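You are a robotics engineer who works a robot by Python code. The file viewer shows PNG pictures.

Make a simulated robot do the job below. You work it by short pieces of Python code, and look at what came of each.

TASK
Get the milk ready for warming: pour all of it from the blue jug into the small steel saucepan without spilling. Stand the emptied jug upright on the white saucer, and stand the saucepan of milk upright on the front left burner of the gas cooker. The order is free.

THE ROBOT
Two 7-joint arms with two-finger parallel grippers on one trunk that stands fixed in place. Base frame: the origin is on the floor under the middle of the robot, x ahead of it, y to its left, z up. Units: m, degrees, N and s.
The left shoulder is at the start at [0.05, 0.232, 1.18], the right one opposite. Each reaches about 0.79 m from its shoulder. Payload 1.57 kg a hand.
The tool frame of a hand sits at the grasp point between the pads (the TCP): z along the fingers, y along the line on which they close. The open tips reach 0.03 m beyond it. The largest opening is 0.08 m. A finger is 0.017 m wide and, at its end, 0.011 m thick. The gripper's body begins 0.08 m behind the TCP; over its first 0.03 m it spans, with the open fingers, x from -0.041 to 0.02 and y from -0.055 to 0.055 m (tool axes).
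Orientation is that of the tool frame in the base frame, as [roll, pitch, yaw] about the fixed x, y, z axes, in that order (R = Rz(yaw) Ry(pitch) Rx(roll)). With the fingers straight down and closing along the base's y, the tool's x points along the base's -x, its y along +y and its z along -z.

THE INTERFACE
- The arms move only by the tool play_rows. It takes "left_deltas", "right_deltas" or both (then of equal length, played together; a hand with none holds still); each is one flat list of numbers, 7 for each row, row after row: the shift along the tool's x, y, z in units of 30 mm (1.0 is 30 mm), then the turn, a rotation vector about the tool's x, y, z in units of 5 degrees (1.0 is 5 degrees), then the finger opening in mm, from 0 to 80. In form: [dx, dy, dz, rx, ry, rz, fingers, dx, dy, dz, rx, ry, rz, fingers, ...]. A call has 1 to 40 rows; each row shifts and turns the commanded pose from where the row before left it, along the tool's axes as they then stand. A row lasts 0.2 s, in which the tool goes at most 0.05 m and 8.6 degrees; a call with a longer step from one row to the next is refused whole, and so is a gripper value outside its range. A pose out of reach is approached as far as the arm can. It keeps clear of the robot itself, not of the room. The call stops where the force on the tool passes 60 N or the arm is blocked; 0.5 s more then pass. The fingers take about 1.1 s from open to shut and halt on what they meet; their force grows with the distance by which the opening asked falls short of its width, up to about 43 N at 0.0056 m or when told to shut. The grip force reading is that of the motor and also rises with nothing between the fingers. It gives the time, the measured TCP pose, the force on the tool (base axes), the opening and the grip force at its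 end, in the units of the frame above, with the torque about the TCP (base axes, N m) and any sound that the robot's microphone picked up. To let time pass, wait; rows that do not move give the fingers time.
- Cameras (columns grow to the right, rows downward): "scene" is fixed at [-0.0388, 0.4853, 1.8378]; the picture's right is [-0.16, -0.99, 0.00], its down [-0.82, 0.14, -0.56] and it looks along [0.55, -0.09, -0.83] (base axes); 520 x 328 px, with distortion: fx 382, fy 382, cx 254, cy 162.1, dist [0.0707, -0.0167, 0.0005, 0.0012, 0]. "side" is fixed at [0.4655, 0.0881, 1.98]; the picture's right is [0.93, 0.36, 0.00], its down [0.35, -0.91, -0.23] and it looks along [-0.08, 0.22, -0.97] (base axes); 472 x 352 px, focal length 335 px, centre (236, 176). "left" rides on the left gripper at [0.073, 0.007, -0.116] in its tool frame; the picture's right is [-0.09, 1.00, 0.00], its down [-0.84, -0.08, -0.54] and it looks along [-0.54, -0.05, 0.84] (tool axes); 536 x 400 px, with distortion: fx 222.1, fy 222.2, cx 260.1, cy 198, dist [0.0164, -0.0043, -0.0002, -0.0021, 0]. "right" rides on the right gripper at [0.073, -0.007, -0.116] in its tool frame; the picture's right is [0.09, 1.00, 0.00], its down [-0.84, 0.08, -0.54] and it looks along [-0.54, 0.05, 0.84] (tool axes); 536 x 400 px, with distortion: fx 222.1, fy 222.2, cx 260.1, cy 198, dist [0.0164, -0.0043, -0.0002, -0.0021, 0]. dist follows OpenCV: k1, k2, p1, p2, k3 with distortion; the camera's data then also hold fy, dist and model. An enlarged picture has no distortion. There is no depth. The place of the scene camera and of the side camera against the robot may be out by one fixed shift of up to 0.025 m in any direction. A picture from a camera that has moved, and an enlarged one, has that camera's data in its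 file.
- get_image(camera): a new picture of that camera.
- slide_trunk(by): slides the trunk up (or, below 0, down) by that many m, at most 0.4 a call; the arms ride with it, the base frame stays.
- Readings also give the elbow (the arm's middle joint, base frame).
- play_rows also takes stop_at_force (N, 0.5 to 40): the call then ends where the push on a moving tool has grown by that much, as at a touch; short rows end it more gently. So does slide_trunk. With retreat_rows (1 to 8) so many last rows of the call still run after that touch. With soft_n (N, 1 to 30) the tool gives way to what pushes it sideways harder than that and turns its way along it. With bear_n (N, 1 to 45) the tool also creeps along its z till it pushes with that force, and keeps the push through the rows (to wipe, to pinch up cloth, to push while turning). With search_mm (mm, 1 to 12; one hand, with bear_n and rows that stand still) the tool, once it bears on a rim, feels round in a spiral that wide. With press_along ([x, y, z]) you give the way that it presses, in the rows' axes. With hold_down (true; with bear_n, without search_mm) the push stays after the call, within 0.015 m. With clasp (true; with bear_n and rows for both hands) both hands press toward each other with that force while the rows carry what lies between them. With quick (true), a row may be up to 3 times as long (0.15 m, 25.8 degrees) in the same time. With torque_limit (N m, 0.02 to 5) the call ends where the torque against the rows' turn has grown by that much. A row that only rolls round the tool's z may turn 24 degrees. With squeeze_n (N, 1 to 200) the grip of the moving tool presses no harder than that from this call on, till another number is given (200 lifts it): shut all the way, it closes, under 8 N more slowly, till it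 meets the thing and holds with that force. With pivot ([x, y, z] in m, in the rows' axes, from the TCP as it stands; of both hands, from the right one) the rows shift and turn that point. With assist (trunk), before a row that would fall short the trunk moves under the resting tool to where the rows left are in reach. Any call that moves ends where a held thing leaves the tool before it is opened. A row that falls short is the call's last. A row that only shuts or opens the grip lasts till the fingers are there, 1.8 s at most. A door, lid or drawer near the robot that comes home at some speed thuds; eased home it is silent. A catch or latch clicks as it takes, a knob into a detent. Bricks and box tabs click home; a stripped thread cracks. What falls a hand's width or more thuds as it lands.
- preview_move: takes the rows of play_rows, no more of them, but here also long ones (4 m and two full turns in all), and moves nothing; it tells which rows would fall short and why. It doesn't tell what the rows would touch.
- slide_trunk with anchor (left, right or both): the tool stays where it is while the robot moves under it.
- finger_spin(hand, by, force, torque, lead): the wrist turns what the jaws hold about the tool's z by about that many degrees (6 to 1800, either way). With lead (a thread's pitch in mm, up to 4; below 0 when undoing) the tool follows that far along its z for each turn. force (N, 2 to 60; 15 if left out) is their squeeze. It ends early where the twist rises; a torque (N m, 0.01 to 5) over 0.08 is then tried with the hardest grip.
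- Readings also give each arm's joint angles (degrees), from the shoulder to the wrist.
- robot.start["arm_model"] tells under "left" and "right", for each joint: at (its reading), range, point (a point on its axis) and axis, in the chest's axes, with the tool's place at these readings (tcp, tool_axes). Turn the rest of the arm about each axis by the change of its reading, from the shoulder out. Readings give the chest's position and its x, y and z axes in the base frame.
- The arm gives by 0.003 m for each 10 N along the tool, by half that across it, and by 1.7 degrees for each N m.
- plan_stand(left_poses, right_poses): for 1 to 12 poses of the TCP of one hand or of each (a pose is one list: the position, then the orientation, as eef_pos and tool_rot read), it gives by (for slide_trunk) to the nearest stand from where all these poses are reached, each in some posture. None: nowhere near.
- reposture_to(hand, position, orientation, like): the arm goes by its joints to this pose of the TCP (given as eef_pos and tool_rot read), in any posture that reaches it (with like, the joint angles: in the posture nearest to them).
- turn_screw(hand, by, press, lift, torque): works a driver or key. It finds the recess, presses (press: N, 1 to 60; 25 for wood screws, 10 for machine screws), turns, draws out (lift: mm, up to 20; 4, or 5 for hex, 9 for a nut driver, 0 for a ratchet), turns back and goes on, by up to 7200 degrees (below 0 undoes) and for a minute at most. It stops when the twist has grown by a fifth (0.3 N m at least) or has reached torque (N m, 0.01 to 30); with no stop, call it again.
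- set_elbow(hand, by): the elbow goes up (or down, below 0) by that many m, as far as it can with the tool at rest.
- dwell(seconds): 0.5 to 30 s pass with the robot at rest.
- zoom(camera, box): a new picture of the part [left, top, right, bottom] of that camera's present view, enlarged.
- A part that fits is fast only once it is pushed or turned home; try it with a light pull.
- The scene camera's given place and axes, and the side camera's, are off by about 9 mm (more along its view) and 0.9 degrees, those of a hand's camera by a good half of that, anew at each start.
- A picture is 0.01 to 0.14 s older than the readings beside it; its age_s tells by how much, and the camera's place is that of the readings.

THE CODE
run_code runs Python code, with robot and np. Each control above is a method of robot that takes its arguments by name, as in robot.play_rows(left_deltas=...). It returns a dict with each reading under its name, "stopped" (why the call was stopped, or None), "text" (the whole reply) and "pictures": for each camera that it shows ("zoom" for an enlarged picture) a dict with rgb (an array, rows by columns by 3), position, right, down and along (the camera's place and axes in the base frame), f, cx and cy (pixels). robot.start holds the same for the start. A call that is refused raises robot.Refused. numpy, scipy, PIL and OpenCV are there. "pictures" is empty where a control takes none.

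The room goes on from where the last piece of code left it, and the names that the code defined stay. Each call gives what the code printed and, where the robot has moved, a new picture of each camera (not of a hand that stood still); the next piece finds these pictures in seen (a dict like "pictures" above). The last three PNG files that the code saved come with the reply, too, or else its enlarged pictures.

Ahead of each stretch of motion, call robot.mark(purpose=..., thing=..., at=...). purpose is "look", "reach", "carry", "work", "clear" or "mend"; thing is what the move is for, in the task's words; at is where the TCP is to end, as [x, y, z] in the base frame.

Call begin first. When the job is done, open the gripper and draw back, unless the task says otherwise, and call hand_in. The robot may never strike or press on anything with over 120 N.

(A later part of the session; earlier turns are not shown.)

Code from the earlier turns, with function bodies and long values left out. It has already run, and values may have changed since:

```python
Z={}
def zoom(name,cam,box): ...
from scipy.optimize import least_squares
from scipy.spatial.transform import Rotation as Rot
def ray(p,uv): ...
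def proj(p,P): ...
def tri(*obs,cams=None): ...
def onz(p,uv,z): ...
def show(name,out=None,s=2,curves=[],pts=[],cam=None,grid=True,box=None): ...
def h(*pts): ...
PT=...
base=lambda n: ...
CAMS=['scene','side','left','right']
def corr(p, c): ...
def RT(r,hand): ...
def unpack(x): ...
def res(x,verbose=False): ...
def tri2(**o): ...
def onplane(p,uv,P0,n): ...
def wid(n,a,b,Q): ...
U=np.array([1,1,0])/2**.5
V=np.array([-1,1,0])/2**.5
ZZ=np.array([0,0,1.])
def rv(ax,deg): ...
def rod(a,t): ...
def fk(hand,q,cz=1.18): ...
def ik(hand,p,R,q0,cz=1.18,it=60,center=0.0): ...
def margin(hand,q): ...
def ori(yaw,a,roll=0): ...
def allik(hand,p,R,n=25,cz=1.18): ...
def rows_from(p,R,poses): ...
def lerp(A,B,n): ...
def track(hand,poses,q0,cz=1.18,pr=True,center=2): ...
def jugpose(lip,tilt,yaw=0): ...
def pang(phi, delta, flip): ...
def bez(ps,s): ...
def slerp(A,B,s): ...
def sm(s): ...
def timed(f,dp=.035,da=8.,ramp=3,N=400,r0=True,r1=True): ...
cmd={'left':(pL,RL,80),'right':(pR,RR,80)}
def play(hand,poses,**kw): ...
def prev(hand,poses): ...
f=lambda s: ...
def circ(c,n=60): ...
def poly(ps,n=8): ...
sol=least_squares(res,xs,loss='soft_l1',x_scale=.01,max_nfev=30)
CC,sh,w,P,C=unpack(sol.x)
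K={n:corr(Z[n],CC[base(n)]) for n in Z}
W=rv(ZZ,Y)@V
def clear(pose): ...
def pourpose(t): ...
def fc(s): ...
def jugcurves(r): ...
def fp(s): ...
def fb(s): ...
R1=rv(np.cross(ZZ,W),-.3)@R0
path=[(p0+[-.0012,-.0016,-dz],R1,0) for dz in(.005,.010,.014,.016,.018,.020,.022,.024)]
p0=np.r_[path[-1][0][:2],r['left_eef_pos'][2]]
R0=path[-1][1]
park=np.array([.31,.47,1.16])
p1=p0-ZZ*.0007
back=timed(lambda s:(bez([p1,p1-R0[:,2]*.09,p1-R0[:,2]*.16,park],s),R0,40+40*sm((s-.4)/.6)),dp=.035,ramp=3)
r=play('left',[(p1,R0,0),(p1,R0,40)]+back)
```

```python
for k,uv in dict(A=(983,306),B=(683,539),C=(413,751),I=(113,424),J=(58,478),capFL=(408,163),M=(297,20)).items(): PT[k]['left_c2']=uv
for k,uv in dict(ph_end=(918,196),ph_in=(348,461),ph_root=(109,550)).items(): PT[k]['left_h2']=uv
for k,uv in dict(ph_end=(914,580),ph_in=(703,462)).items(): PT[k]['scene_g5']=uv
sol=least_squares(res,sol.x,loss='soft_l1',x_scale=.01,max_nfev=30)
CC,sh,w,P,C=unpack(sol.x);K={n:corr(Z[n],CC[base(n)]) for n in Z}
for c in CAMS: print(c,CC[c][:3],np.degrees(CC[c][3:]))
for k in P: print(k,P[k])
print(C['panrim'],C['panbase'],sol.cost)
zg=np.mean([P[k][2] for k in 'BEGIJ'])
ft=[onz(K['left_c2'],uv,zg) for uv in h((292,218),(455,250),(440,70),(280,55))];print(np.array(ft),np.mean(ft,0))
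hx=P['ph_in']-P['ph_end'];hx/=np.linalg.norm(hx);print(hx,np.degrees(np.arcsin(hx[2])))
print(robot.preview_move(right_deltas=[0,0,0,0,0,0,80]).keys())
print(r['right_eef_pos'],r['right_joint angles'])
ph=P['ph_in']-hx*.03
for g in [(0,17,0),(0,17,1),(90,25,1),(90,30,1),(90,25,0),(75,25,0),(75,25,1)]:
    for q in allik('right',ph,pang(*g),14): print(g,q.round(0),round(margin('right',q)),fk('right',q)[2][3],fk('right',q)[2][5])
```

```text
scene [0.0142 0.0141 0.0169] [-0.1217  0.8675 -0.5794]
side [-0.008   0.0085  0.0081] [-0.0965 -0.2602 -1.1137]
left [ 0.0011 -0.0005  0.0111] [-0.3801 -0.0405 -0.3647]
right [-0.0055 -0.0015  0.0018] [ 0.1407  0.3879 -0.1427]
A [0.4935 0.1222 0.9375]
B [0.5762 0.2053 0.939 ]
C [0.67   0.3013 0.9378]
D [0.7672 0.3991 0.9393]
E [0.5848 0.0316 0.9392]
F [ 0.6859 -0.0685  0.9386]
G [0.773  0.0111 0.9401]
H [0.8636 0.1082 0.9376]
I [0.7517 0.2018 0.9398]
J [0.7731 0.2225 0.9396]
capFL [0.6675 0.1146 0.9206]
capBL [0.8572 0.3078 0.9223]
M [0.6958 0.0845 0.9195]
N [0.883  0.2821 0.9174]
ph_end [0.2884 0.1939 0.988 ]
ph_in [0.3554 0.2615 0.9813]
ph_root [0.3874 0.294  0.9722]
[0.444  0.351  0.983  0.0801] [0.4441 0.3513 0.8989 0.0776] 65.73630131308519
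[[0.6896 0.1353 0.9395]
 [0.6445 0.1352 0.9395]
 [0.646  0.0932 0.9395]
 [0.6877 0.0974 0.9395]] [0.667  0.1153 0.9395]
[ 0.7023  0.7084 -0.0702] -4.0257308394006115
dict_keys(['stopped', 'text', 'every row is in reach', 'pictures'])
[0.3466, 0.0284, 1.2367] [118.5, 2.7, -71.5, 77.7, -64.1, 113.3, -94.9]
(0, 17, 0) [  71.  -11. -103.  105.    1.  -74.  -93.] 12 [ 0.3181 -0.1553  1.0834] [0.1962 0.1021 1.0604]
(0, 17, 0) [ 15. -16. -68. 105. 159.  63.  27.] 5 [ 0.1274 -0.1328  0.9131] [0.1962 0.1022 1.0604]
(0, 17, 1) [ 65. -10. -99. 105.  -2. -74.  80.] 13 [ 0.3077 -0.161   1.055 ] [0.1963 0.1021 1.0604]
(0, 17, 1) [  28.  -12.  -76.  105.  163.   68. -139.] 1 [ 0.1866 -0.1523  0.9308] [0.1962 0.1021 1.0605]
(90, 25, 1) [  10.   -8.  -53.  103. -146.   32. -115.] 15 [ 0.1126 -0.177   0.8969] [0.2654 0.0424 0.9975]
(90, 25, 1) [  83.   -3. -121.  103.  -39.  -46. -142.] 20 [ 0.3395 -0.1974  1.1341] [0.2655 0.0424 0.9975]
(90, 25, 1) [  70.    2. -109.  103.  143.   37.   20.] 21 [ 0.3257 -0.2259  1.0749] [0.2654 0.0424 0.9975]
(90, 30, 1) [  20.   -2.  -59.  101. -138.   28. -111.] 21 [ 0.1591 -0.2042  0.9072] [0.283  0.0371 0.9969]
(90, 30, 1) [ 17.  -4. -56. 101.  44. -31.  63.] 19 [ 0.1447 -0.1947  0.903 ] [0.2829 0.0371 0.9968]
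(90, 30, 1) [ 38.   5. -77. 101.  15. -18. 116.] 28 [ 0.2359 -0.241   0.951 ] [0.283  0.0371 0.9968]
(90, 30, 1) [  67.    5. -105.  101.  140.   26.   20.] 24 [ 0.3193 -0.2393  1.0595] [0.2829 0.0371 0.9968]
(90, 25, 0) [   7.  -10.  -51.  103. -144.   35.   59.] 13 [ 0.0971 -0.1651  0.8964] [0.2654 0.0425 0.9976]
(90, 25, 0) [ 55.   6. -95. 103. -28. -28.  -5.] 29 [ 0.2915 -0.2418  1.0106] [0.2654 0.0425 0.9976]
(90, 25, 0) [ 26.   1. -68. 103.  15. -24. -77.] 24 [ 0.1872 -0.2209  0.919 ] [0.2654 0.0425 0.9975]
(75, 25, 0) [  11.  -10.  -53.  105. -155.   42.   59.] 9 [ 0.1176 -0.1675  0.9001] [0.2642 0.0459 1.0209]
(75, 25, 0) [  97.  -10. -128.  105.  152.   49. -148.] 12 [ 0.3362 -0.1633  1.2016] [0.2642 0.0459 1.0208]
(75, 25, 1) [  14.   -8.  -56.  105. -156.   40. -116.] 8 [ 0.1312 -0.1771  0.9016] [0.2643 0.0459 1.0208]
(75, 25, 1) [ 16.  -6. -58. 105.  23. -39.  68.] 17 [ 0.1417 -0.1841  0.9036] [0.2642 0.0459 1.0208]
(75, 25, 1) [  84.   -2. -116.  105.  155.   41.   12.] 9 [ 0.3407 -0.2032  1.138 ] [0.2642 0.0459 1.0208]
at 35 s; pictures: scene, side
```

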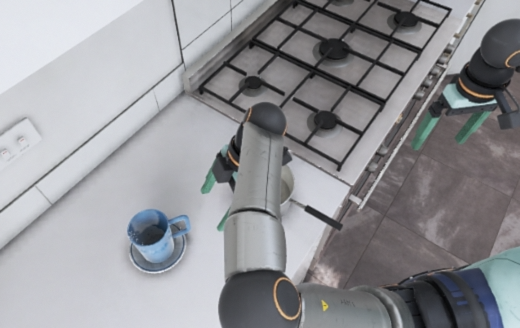

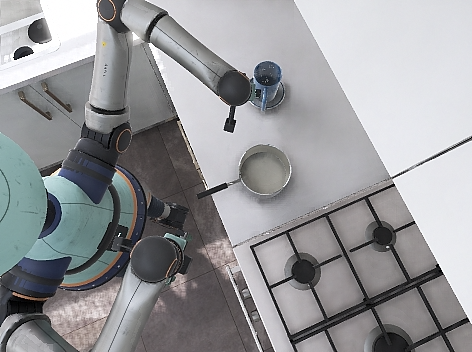

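```python
def pang(phi,delta,flip):
    R0=ori(np.degrees(np.arctan2(hx[1],hx[0])),4.1+delta,180 if flip else 0)
    return rv(hx,phi)@R0
PAN=np.r_[C['panrim'][:2],.901];BUR=np.array([.6672,.115,zg])
Rp=pang(90,20,0);ph=P['ph_in']-hx*.031
ppre=ph-V*.085+ZZ*.045-U*.01
q0=np.array(r['right_joint angles'])
qg,e=ik('right',ph,Rp,[62,4,-100,104,-28,-35,-5],1.179);print(qg,e,fk('right',qg)[2][[3,5]])
q1,e=ik('right',ppre,Rp,qg,1.179);print(q1,e,fk('right',q1)[2][[3,5]])
def handpts(op=.08):
    L=[[x,s*(op/2+t),z] for s in(-1,1) for t in(0,.018) for x in(-.01,.01) for z in np.linspace(-.08,.03,8)]
    L+=[[x,y,z] for x in(-.041,.02) for y in(-.06,0,.06) for z in(-.08,-.12)]+[[x,y,z] for x in(.06,.1,-.07) for y in(-.03,.02) for z in(-.1,-.15)]
    return np.array(L)
obs_pan=np.vstack([np.linspace(P['ph_end'],P['ph_root'],20),circ(C['panrim'])])
pl,Rl=RT(r,'left');obs_left=np.vstack([handpts()@Rl.T+pl,poly(list(fk('left',r['left_joint angles'])[2][1:]))])
from scipy.spatial.distance import cdist
for yw in (0,-12):
  Rpre=rv(ZZ,yw)@Rp
  q1,e=ik('right',ppre,Rpre,qg+[8,0,0,0,0,0,0],1.179);print(yw,q1,e)
  for s in np.linspace(0,1,11):
    t,R,pts,_=fk('right',q0+(q1-q0)*s,1.179);Hh=handpts()@R.T+t
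    print(round(s,1),t,pts[5],'pan %.3f left %.3f zmin %.3f'%(cdist(Hh,obs_pan).min(),cdist(Hh,obs_left).min(),Hh[:,2].min()))
eul=lambda R:[float(x) for x in Rot.from_matrix(R).as_euler('xyz',degrees=True)]
Rw=rv(ZZ,-35);pe=BUR+Rw@(ph-PAN)
track('right',[(ph+ZZ*.07,Rp,0)]+lerp((ph+ZZ*.07,Rp,0),(pe+ZZ*.03,Rw@Rp,0),3)+[(pe,Rw@Rp,0)],qg)
for ps in [(ppre,Rp),(ph,Rp),(ph+ZZ*.07,Rp),(pe,Rw@Rp)]: print(robot.plan_stand(right_poses=[[float(x) for x in ps[0]]+eul(ps[1])])['text'])
```

```text
[ 56.4318   3.8384 -98.173  104.0748 -29.9596 -37.7012  -1.9949] 4.369899853134575e-06 [[ 0.2943 -0.2321  1.0145]
 [ 0.2463  0.0491  0.9984]]
[ 66.0615  17.7514 -94.6772 112.3532 -21.6984 -30.6593  -0.9584] 1.5225524889567786e-06 [[ 0.3112 -0.3029  1.0623]
 [ 0.2994 -0.0181  1.0434]]
0 [ 67.7376  17.5977 -96.3133 112.3528 -23.1883 -31.2902   2.0097] 7.122993791549615e-07
0.0 [0.346  0.0288 1.236 ] [0.3459 0.0289 1.446 ] pan 0.247 left 0.229 zmin 1.206
0.1 [0.3385 0.07   1.2008] [0.3641 0.0279 1.4049] pan 0.210 left 0.193 zmin 1.160
0.2 [0.3264 0.1083 1.1757] [0.3774 0.0262 1.3621] pan 0.182 left 0.164 zmin 1.129
0.3 [0.3146 0.1422 1.1601] [0.3857 0.0237 1.3182] pan 0.148 left 0.139 zmin 1.114
0.4 [0.3071 0.1705 1.1517] [0.3886 0.0203 1.2738] pan 0.135 left 0.121 zmin 1.115
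0.5 [0.3071 0.192  1.1468] [0.3862 0.0161 1.2299] pan 0.141 left 0.115 zmin 1.122
0.6 [0.3156 0.2059 1.1406] [0.3784 0.011  1.1871] pan 0.130 left 0.120 zmin 1.092
0.7 [0.3316 0.2115 1.1285] [0.3655 0.005  1.1462] pan 0.109 left 0.114 zmin 1.068
0.8 [0.352  0.2081 1.1067] [ 0.3477 -0.0019  1.108 ] pan 0.083 left 0.109 zmin 1.035
0.9 [0.3722 0.1952 1.0733] [ 0.3255 -0.0096  1.0732] pan 0.061 left 0.137 zmin 1.004
1.0 [0.3867 0.1724 1.0285] [ 0.2994 -0.0181  1.0424] pan 0.066 left 0.190 zmin 0.968
-12 [ 64.2133  12.6159 -96.1916 114.9605 -22.5559 -50.4205  -2.1706] 0.00011965141816483308
0.0 [0.346  0.0288 1.236 ] [0.3459 0.0289 1.446 ] pan 0.247 left 0.229 zmin 1.206
0.1 [0.3353 0.0791 1.199 ] [0.3622 0.0316 1.4017] pan 0.206 left 0.184 zmin 1.156
0.2 [0.3192 0.1253 1.1752] [0.3729 0.0332 1.3561] pan 0.172 left 0.148 zmin 1.126
0.3 [0.304  0.165  1.1637] [0.3778 0.0337 1.31  ] pan 0.141 left 0.115 zmin 1.116
0.4 [0.2953 0.1967 1.1608] [0.3768 0.033  1.2641] pan 0.143 left 0.091 zmin 1.123
0.5 [0.2968 0.2192 1.1611] [0.37   0.0312 1.2194] pan 0.162 left 0.081 zmin 1.121
0.6 [0.3092 0.2317 1.1581] [0.3577 0.0282 1.1768] pan 0.133 left 0.087 zmin 1.095
0.7 [0.3301 0.2335 1.1459] [0.3401 0.0239 1.137 ] pan 0.105 left 0.086 zmin 1.070
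0.8 [0.3545 0.2244 1.1203] [0.3178 0.0185 1.1009] pan 0.086 left 0.090 zmin 1.037
0.9 [0.3756 0.2039 1.0804] [0.2914 0.0119 1.0692] pan 0.064 left 0.128 zmin 1.005
1.0 [0.3867 0.1723 1.0285] [0.2617 0.0042 1.0425] pan 0.066 left 0.193 zmin 0.968
[0.334 0.24  1.054] [ 67.   3. -95. 111. -15. -44.  -7.] m25 e0.000 [ 0.32 -0.23  1.06]
[0.393 0.189 1.053] [ 65.  10. -92. 113. -17. -50.  -7.] m30 e0.000 [ 0.32 -0.26  1.06]
[0.453 0.138 1.053] [ 65.  15. -89. 112. -18. -55.  -6.] m31 e0.000 [ 0.31 -0.29  1.06]
[0.513 0.087 1.052] [ 64.  18. -86. 108. -18. -59.  -5.] m35 e0.000 [ 0.31 -0.3   1.06]
[0.513 0.087 1.022] [ 61.  18. -88. 106. -23. -57.  -2.] m38 e0.000 [ 0.3  -0.3   1.04]
by: 0.0
by: 0.0
by: 0.0
by: 0.0
at 35 s; pictures: scene, side
```

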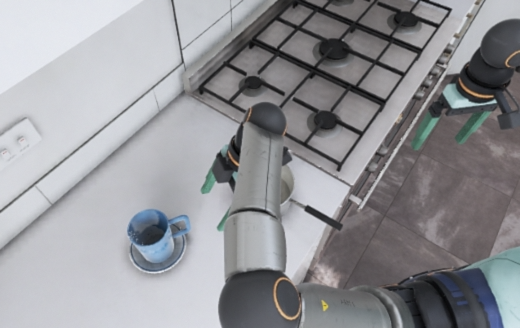

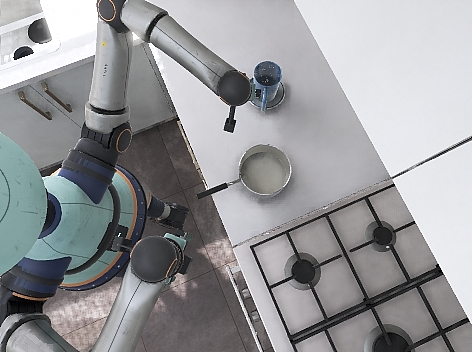

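```python
ppre=ph-V*.08+ZZ*.03-U*.01
q1,e=ik('right',ppre,Rp,qg+[8,0,0,0,0,0,0],1.179)
print(q1,min(cdist(handpts()@fk('right',q0+(q1-q0)*s,1.179)[1].T+fk('right',q0+(q1-q0)*s,1.179)[0],obs_pan).min() for s in np.linspace(0,1,41)))
robot.mark(purpose='reach',thing='small steel saucepan',at=[float(x) for x in ph])
r=robot.reposture_to(hand='right',position=[float(x) for x in ppre],orientation=eul(Rp),like=[float(x) for x in q1])
print(r['text']);cmd['right']=(ppre,Rp,80);rpre2=r
zoom('right_p1','right',[120,130,420,350])
K['right_p1']=corr(Z['right_p1'],CC['right']);show('right_p1',cam=K['right_p1'],curves=[circ(C['panrim'])],pts=[P[k] for k in('ph_end','ph_in','ph_root')])
```

```text
[ 65.1712  16.8698 -96.7394 110.9469 -26.4181 -31.0282   2.7318] 0.050834740088346
clock: 38.5
left_eef_pos: [0.3121, 0.4707, 1.1607]
left_tool_rot: [-179.7, 25.5, -74.8]
left_force: [0.5, 0.7, -1.1]
left_ft_torque: [0.01, -0.01, -0.02]
left_opening: 0.0777
left_gripper_force: 0.0
left_joint angles: [3.6, 134.0, 0.9, 110.3, -68.6, 93.2, -58.4]
left_elbow: [0.057, 0.4455, 1.3832]
right_eef_pos: [0.382, 0.1756, 1.0127]
right_tool_rot: [-93.7, 1.4, -25.0]
right_force: [-0.1, 0.3, -0.3]
right_ft_torque: [-0.02, 0.0, 0.01]
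right_opening: 0.08
right_gripper_force: 0.0
right_joint angles: [63.8, 17.0, -95.6, 111.1, -25.7, -31.0, 0.7]
right_elbow: [0.3078, -0.3003, 1.0508]
trunk travel left (down, up): [-0.348, 0.095]
chest position: [-0.0003, 0.0012, 1.1788]
chest axes: [[1.0, 0.0, 0.0], [0.0, 1.0, 0.0], [0.0, 0.0, 1.0]]
right_p1 {'position': array([0.4017, 0.0397, 1.0264]), 'right': array([ 0.0336, -0.0855, -0.9958]), 'down': array([-0.9897, -0.1409, -0.0213]), 'along': array([-0.1385,  0.9863, -0.0894]), 'f': 399.3, 'cx': 249.2, 'cy': 123.0, 'age_s': 0.128, 'rgb': (396, 536, 3)}
at 38 s; pictures: scene, right, side, right_p1.png, v_right_p1.png
```

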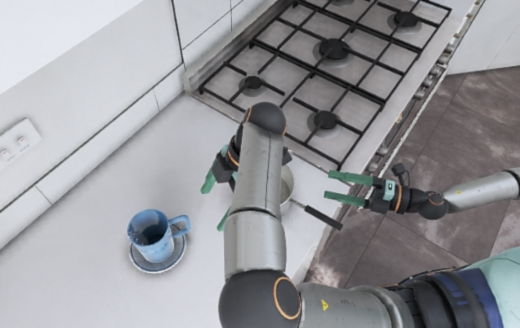

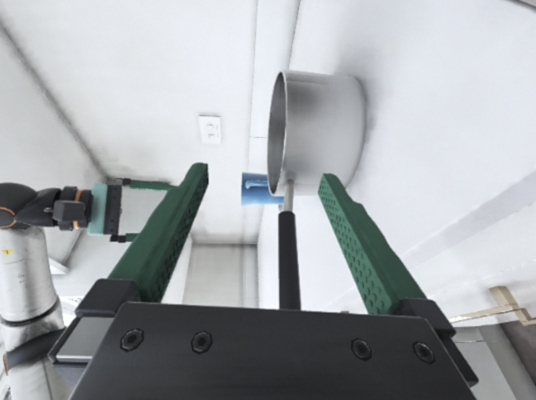

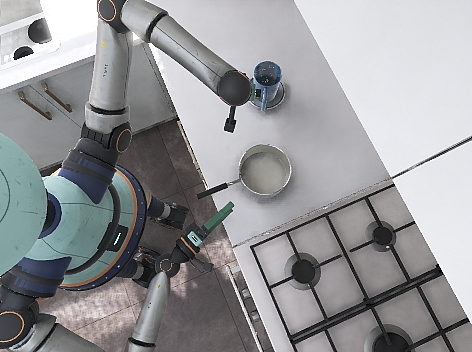

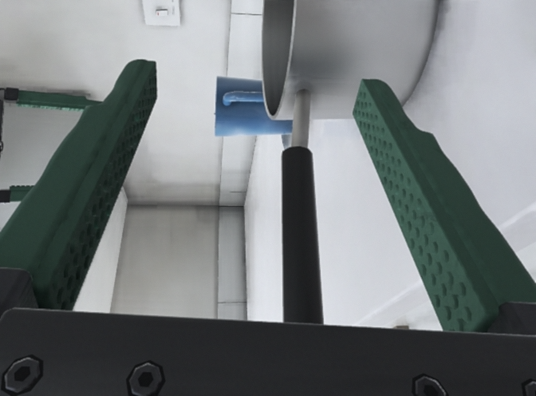

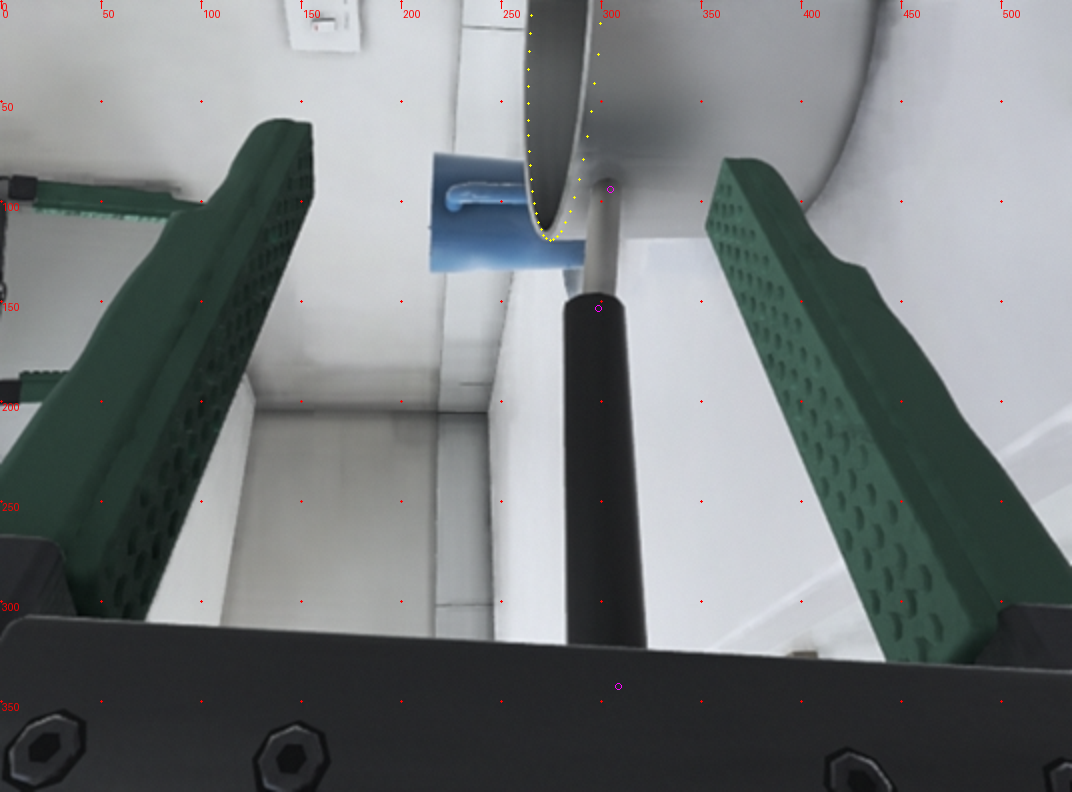

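```python
t,R=RT(rpre2,'right')
for uv in h((312,123),(726,158),(314,195),(706,226)): print(R.T@(onplane(K['right_p1'],uv,t+R[:,2]*.0295,R[:,2])-t))
g=Z['right_p1']['rgb'].mean(2);Qs=[]
for v in range(160,318,12):
    row=g[v,265:340];dk=np.where(row<115)[0];a,b=dk[0],dk[-1]
    ua=a-(115-row[a])/(row[a-1]-row[a]);ub=b+(115-row[b])/(row[b+1]-row[b])
    Qa=onplane(K['right_p1'],(265+ua,v),P['ph_in'],np.cross(hx,ZZ));Qb=onplane(K['right_p1'],(265+ub,v),P['ph_in'],np.cross(hx,ZZ))
    Qs.append([((Qa+Qb)/2-ph)@U,(Qa[2]+Qb[2])/2,Qa[2]-Qb[2]])
Qs=np.array(Qs);fit=np.polyfit(Qs[:,0],Qs[:,1],1);print(Qs[[0,-1]],np.degrees(fit[0]),fit[1],ph)
ph2=np.r_[ph[:2],fit[1]]
app=timed(lambda s:(bez([ppre,ph2-V*.05-U*.005,ph2-V*.02,ph2],s),Rp,80-40*s),dp=.02,ramp=2)
Rw=rv(ZZ,-35);pe=BUR+Rw@(ph2-PAN)
print(prev('right',app+[(ph2+ZZ*.03,Rp,40),(ph2+ZZ*.07,Rp,40)]+lerp((ph2+ZZ*.07,Rp,40),(pe+ZZ*.03,Rw@Rp,40),6)+[(pe,Rw@Rp,40)]))
```

```text
[ 0.0084 -0.043   0.0295]
[0.0087 0.0385 0.0295]
[-0.0075 -0.0431  0.0295]
[-0.0072  0.0382  0.0295]
[[ 0.0268  0.983   0.0174]
 [-0.0538  0.9894  0.0175]] -4.571654354857191 0.9851636825331813 [0.3337 0.2396 0.9835]
every row is in reach
at 38 s; pictures: scene, side
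```

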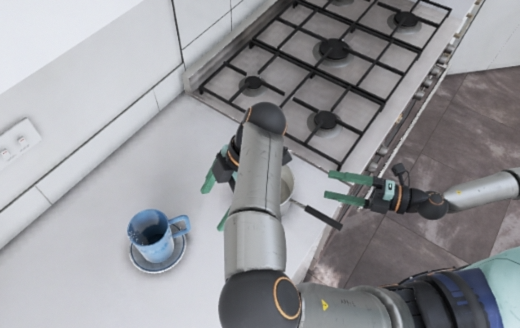

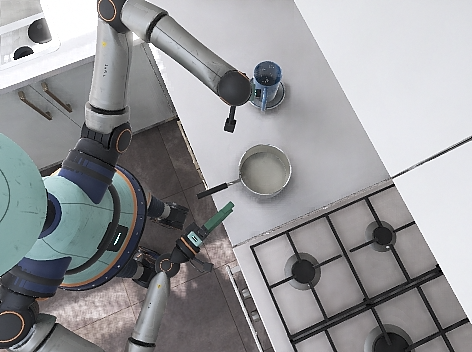

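```python
ph2=np.r_[ph[:2],.984];Rp2=rv(V,.4)@Rp
app=timed(lambda s:(bez([ppre,ph2-V*.05-U*.005,ph2-V*.02,ph2],s),slerp(Rp,Rp2,s),80-42*s),dp=.02,ramp=2)
r=play('right',app)
zoom('right_p2','right',[160,120,400,330]);zoom('side_p2','side',[175,155,255,220])
t,R=RT(r,'right')
for n in('right_p2','side_p2'):
    K[n]=corr(Z[n],CC[base(n)]);show(n,cam=K[n],pts=[P[k] for k in('ph_end','ph_in','ph_root')]+[t])
```

```text
clock: 40.4
right_eef_pos: [0.3345, 0.2394, 0.9839]
right_tool_rot: [-94.2, 1.5, -24.5]
right_force: [0.2, -0.3, 0.4]
right_ft_torque: [0.0, 0.0, -0.01]
right_opening: 0.0376
right_gripper_force: 0.1
right_joint angles: [56.6, 3.9, -97.9, 104.3, -28.6, -37.6, -2.8]
right_elbow: [0.2934, -0.2303, 1.0147]
right joints allow a turn about the tool's z of: [100.0, -230.0]
trunk travel left (down, up): [-0.348, 0.095]
chest position: [-0.0003, 0.0011, 1.1788]
err mm [ 0.8297 -0.1903 -0.1   ] deg [-0.0469  0.0002  0.2368]
right_p2 {'position': array([0.3531, 0.1048, 0.9974]), 'right': array([ 0.028 , -0.0939, -0.9951]), 'down': array([-0.9888, -0.1484, -0.0138]), 'along': array([-0.1464,  0.9845, -0.097 ]), 'f': 420.3, 'cx': 230.0, 'cy': 147.1, 'age_s': 0.126, 'rgb': (396, 536, 3)}
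side_p2 {'position': array([0.4655, 0.0881, 1.98  ]), 'right': array([0.9325, 0.3611, 0.    ]), 'down': array([ 0.3511, -0.9067, -0.2338]), 'along': array([-0.0844,  0.2181, -0.9723]), 'f': 1812.7, 'cx': 349.7, 'cy': 113.7, 'age_s': 0.107, 'rgb': (352, 472, 3)}
at 40 s; pictures: scene, right, side, side_p2.png, v_right_p2.png, v_side_p2.png
```

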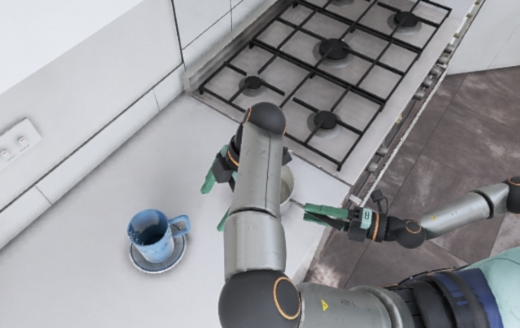

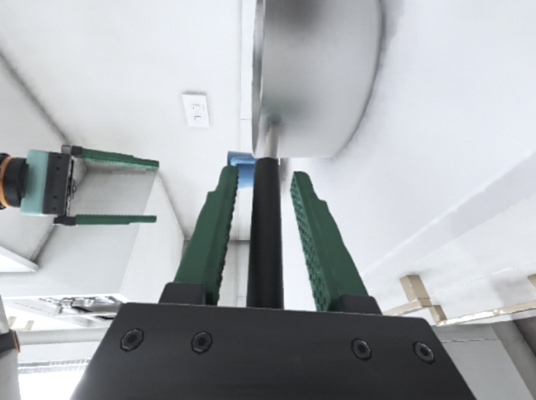

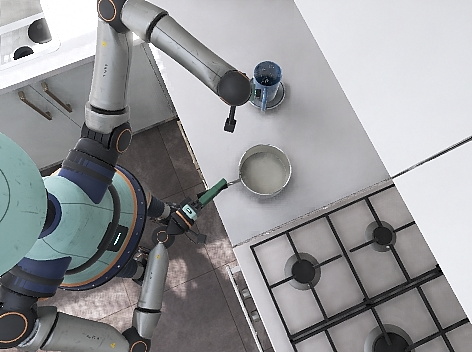

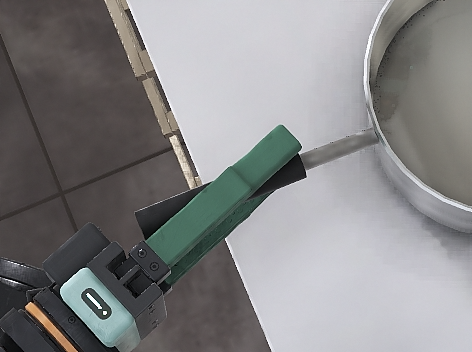

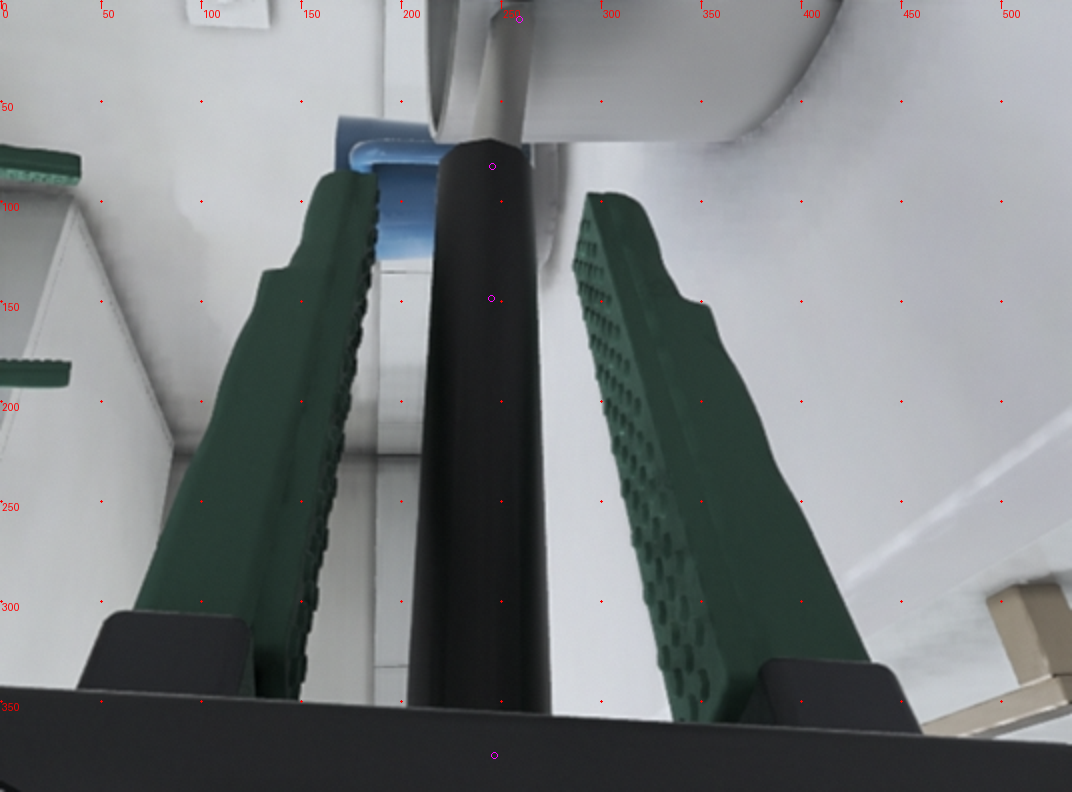

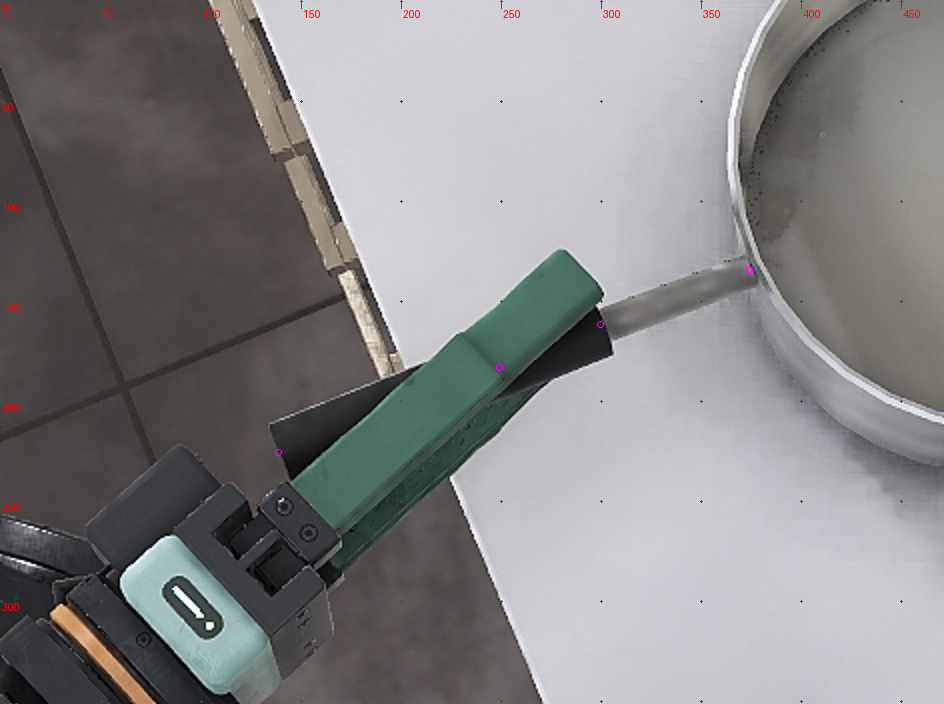

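```python
r=play('right',[(ph2,Rp2,0)]*2);rgp=r
zoom('right_q1','right',[200,0,420,320])
if not r['stopped'] and r['right_opening']>.012 and np.linalg.norm(r['right_force'])<10:
    robot.mark(purpose='carry',thing='saucepan of milk to the front left burner',at=[float(x) for x in pe])
    path=timed(lambda s:(ph2+ZZ*.05*s,rv(V,-1.5*sm(s*3))@Rp2,0),dp=.012,ramp=3)
    r=play('right',path)
    zoom('right_q2','right',[200,0,420,320]);zoom('side_q2','side',[190,125,300,210])
    def pancurves(r):
        p,R=RT(r,'right');p0_,R0_=RT(rgp,'right')
        return [(c-p0_)@R0_@R.T+p for c in(circ(C['panrim']),circ([*PAN,.078]))]
    for n,rr in(('right_q1',rgp),('right_q2',r),('side_q2',r)):
        K[n]=corr(Z[n],CC[base(n)]);show(n,cam=K[n],curves=pancurves(rr))
```

```text
clock: 41.3
right_eef_pos: [0.3345, 0.2393, 0.9838]
right_tool_rot: [-94.1, 1.5, -24.7]
right_force: [0.0, -0.2, 0.6]
right_mean force: [-0.08, 0.09, -0.09]
right_ft_torque: [0.05, -0.08, 0.07]
right_opening: 0.0179
right_gripper_force: 43.2
right_joint angles: [56.4, 3.9, -97.9, 104.2, -29.1, -37.5, -2.8]
right_elbow: [0.2944, -0.2325, 1.0136]
right joints allow a turn about the tool's z of: [100.0, -230.0]
trunk travel left (down, up): [-0.348, 0.095]
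chest position: [-0.0003, 0.0012, 1.1788]
err mm [ 0.8297 -0.2903 -0.2   ] deg [ 0.0439 -0.0415  0.0342]
right_q1 {'position': array([0.353 , 0.1047, 0.9971]), 'right': array([ 0.0314, -0.0922, -0.9952]), 'down': array([-0.9888, -0.1483, -0.0174]), 'along': array([-0.146 ,  0.9847, -0.0959]), 'f': 276.9, 'cx': 205.8, 'cy': 244.1, 'age_s': 0.112, 'rgb': (396, 536, 3)}
clock: 44.1
right_eef_pos: [0.3345, 0.2394, 1.0346]
right_tool_rot: [-93.0, 1.3, -24.7]
right_force: [0.0, 0.3, -9.5]
right_ft_torque: [-0.92, 0.96, 0.04]
right_opening: 0.0179
right_gripper_force: 42.9
right_joint angles: [63.1, 3.2, -96.0, 109.3, -21.2, -42.0, -5.0]
right_elbow: [0.3105, -0.2301, 1.043]
right joints allow a turn about the tool's z of: [90.0, -150.0]
trunk travel left (down, up): [-0.348, 0.095]
chest position: [0.0003, 0.0017, 1.1786]
err mm [ 0.8297 -0.1903  0.6   ] deg [-0.1016  0.3776  0.0098]
right_q2 {'position': array([0.3513, 0.1046, 1.0445]), 'right': array([ 0.0409, -0.0737, -0.9964]), 'down': array([-0.989 , -0.1444, -0.03  ]), 'along': array([-0.1417,  0.9867, -0.0787]), 'f': 276.9, 'cx': 205.8, 'cy': 244.1, 'age_s': 0.106, 'rgb': (396, 536, 3)}
side_q2 {'position': array([0.4655, 0.0881, 1.98  ]), 'right': array([0.9325, 0.3611, 0.    ]), 'down': array([ 0.3511, -0.9067, -0.2338]), 'along': array([-0.0844,  0.2181, -0.9723]), 'f': 1386.2, 'cx': 198.7, 'cy': 211.2, 'age_s': 0.121, 'rgb': (352, 472, 3)}
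at 44 s; pictures: scene, right, side, v_right_q1.png, v_right_q2.png, v_side_q2.png
```

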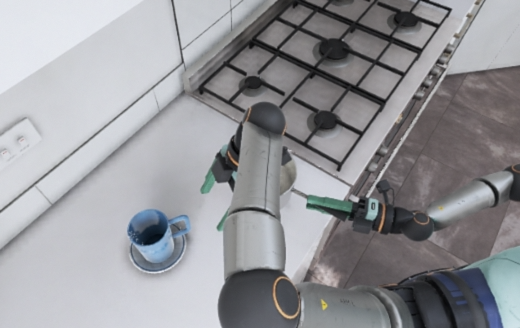

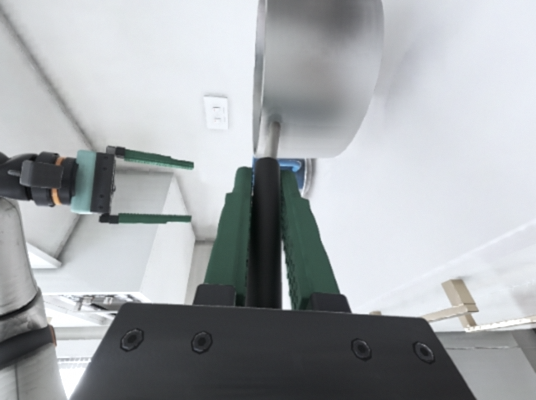

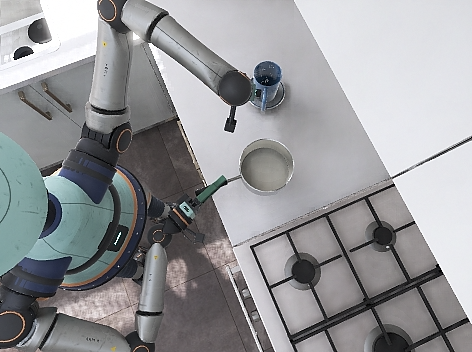

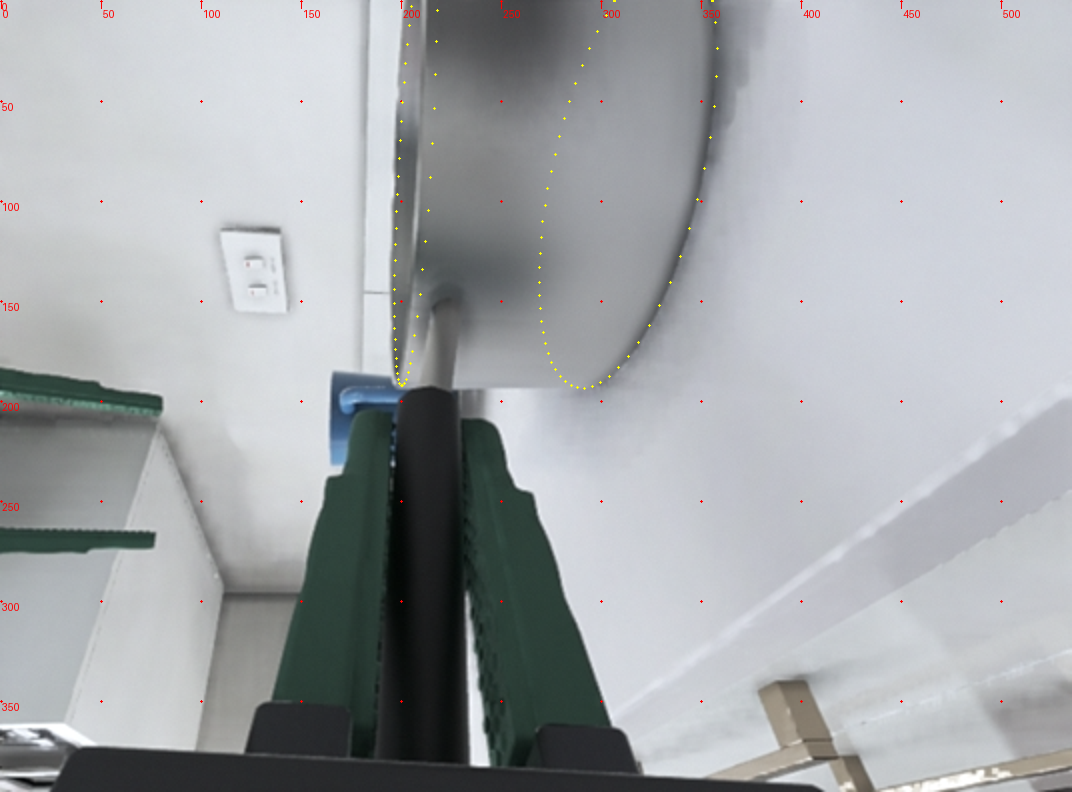

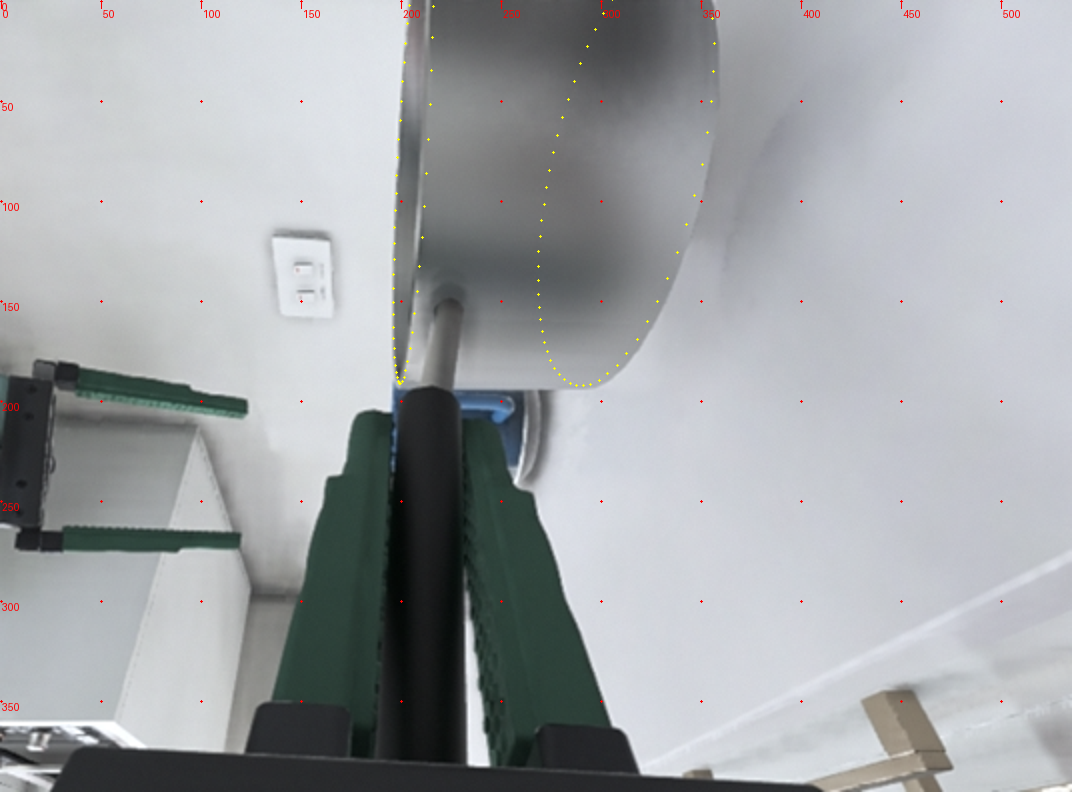

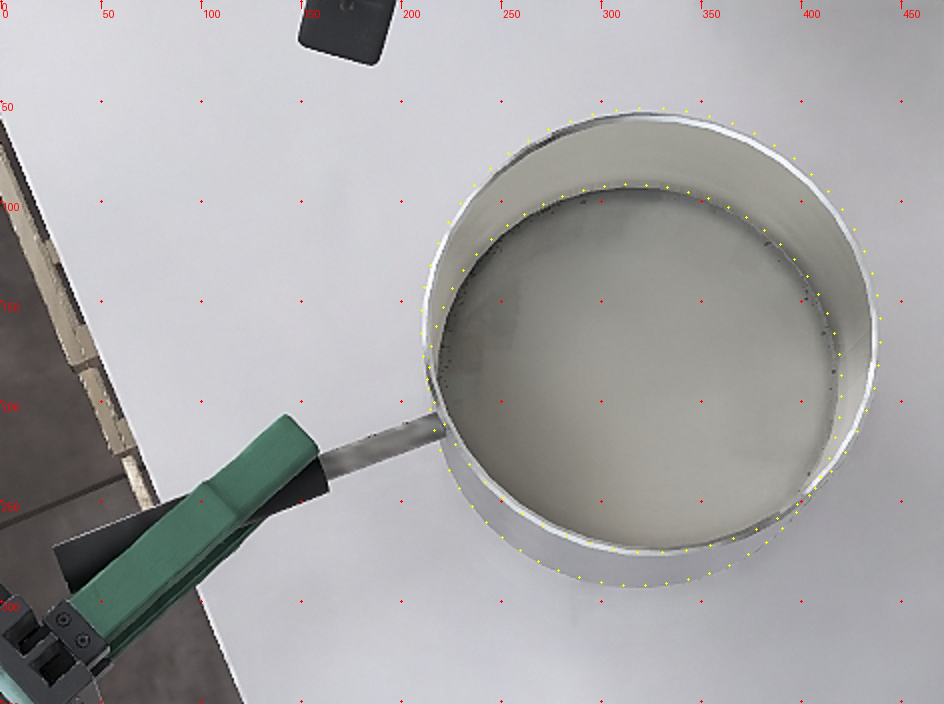

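```python
off=np.array(rgp['right_eef_pos'])-PAN
c0=cmd['right'][0]-off;c3=BUR+ZZ*.015;YP=-35
def fcar(s):
    c=bez([c0,c0+(c3-c0)*.08+ZZ*.035,c0+(c3-c0)*.97+ZZ*.03,c3],s);k=((c-c0)[:2]@(c3-c0)[:2])/np.sum((c3-c0)[:2]**2)
    Rw=rv(ZZ,YP*k);return (c+Rw@off,Rw@rv(V,-1.5+.4*s)@Rp2,0)
path=timed(fcar,dp=.017,da=4,ramp=5)
t=prev('right',path);print(len(path),t)
assert t.startswith('every')
r=play('right',path)
zoom('right_q3','right',[200,0,420,320]);zoom('side_q3','side',[235,220,355,320]);zoom('scene_q3','scene',[260,55,400,175])
for n in('right_q3','side_q3','scene_q3'):
    K[n]=corr(Z[n],CC[base(n)]);show(n,cam=K[n],curves=[circ([*c3,.078]),circ([*(c3+ZZ*.082),.080])],pts=[P[k] for k in 'ABEG'])
```

```text
20 every row is in reach
clock: 48.6
right_eef_pos: [0.5122, 0.0865, 1.0366]
right_tool_rot: [-93.2, 1.1, -59.6]
right_force: [-0.2, 0.0, -9.2]
right_ft_torque: [-0.21, 1.32, 0.06]
right_opening: 0.0179
right_gripper_force: 43.5
right_joint angles: [65.1, 17.9, -89.9, 107.3, -21.3, -59.0, -0.5]
right_elbow: [0.3127, -0.3011, 1.0604]
right joints allow a turn about the tool's z of: [130.0, -240.0]
trunk travel left (down, up): [-0.348, 0.095]
chest position: [0.0003, -0.0004, 1.1791]
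err mm [-1.1947  0.1831 -0.7314] deg [-0.0707  0.0453  0.1132]
right_q3 {'position': array([ 0.45  , -0.034 ,  1.0491]), 'right': array([-0.0109, -0.0901, -0.9959]), 'down': array([-0.8939,  0.4474, -0.0307]), 'along': array([ 0.4483,  0.8897, -0.0854]), 'f': 276.9, 'cx': 205.8, 'cy': 244.1, 'age_s': 0.115, 'rgb': (396, 536, 3)}
side_q3 {'position': array([0.4655, 0.0881, 1.98  ]), 'right': array([0.9325, 0.3611, 0.    ]), 'down': array([ 0.3511, -0.9067, -0.2338]), 'along': array([-0.0844,  0.2181, -0.9723]), 'f': 1178.2, 'cx': 28.3, 'cy': -154.9, 'age_s': 0.096, 'rgb': (352, 472, 3)}
scene_q3 {'position': array([-0.0388,  0.4853,  1.8378]), 'right': array([-0.1649, -0.9863,  0.    ]), 'down': array([-0.8183,  0.1368, -0.5583]), 'along': array([ 0.5507, -0.0921, -0.8296]), 'f': 1046.8, 'cx': 53.9, 'cy': 291.9, 'age_s': 0.095, 'rgb': (327, 520, 3)}
at 49 s; pictures: scene, right, side, v_right_q3.png, v_side_q3.png, v_scene_q3.png
```

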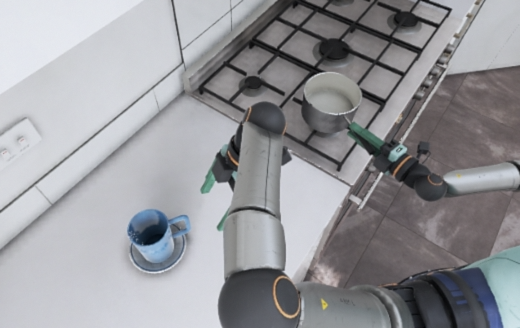

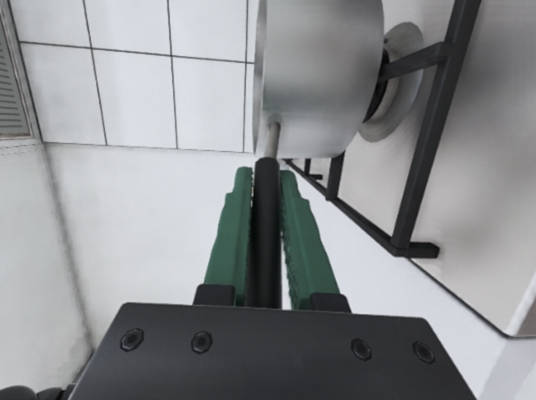

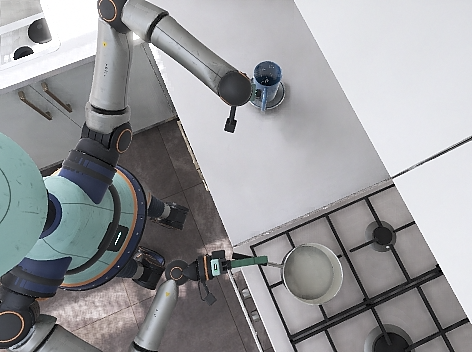

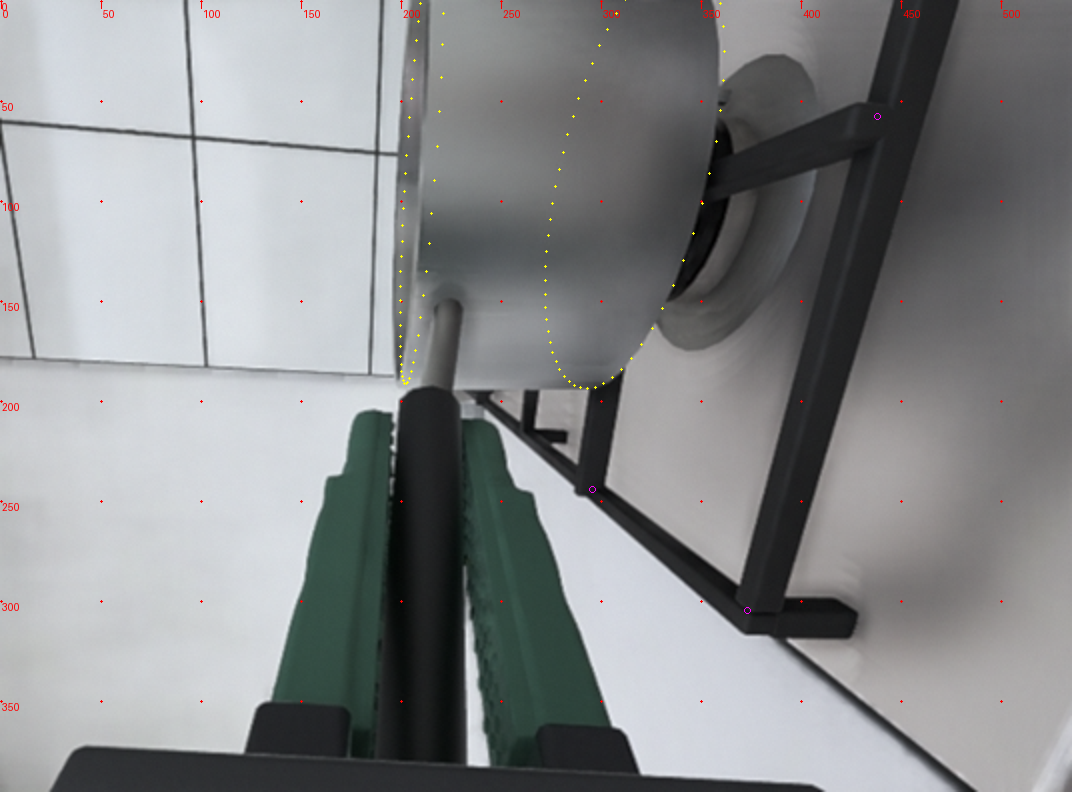

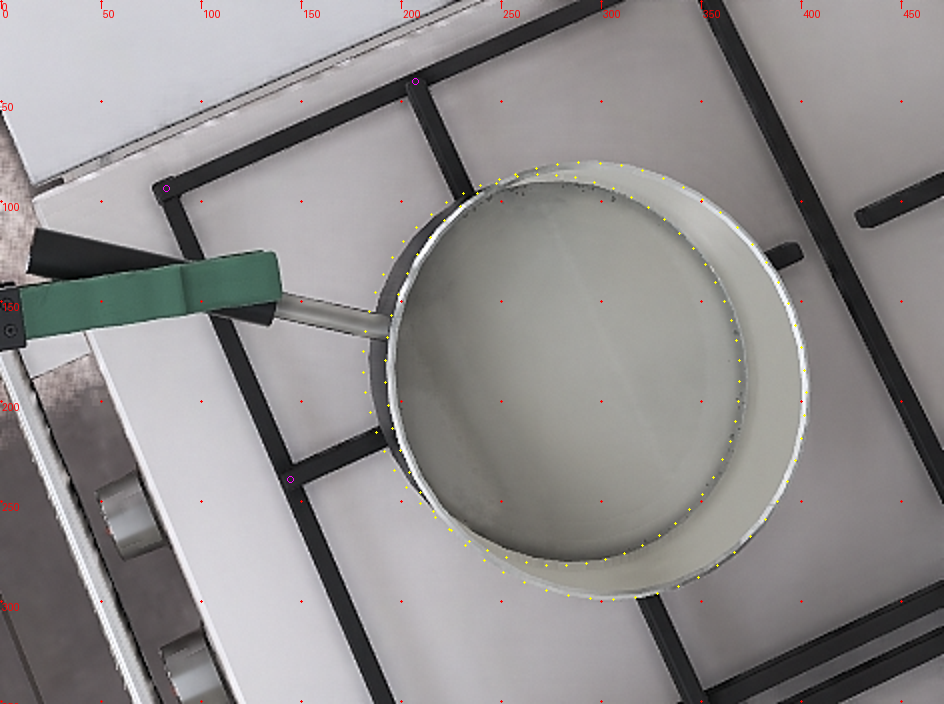

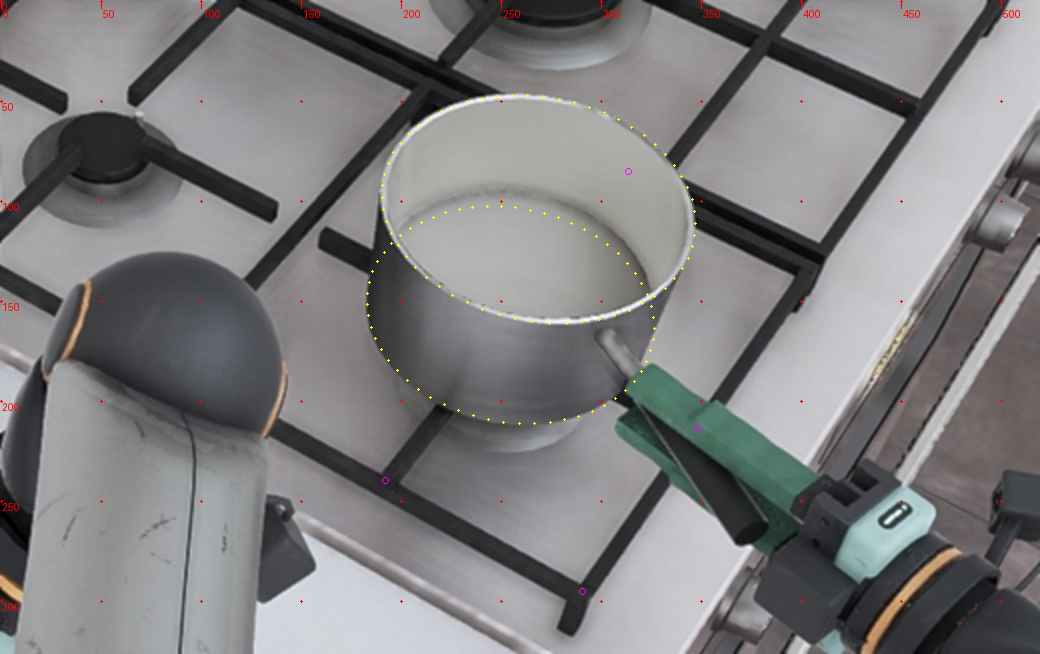

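```python
p0,R0,_=cmd['right'];Rw=rv(ZZ,YP)
path=[(p0-ZZ*dz,Rw@rv(V,a)@Rp2,0) for dz,a in[(.004,-.7),(.008,-.3),(.011,-.1),(.013,-.1),(.015,-.1),(.017,-.1),(.019,-.1),(.021,-.1)]]
r=play('right',path,stop_at_force=9.0)
```

```text
clock: 50.0
right_eef_pos: [0.5127, 0.0866, 1.0302]
right_tool_rot: [-92.5, 0.9, -59.6]
right_force: [-1.6, -0.3, -2.1]
right_ft_torque: [-0.2, 0.81, -0.01]
right_opening: 0.0179
right_gripper_force: 43.1
right_joint angles: [63.7, 17.9, -90.2, 106.3, -23.9, -58.3, 0.3]
right_elbow: [0.3065, -0.3051, 1.0515]
right joints allow a turn about the tool's z of: [130.0, -240.0]
trunk travel left (down, up): [-0.348, 0.095]
chest position: [-0.0011, 0.0001, 1.179]
stopped in row 5 (right hand): the force on the tool changed by as much as was asked; the commanded pose now lies on the row's line, as far along as the tool got
err mm [-0.6947  0.2831 13.8686] deg [ 0.2848 -1.6444  0.1007]
at 50 s; pictures: scene, right, side
```

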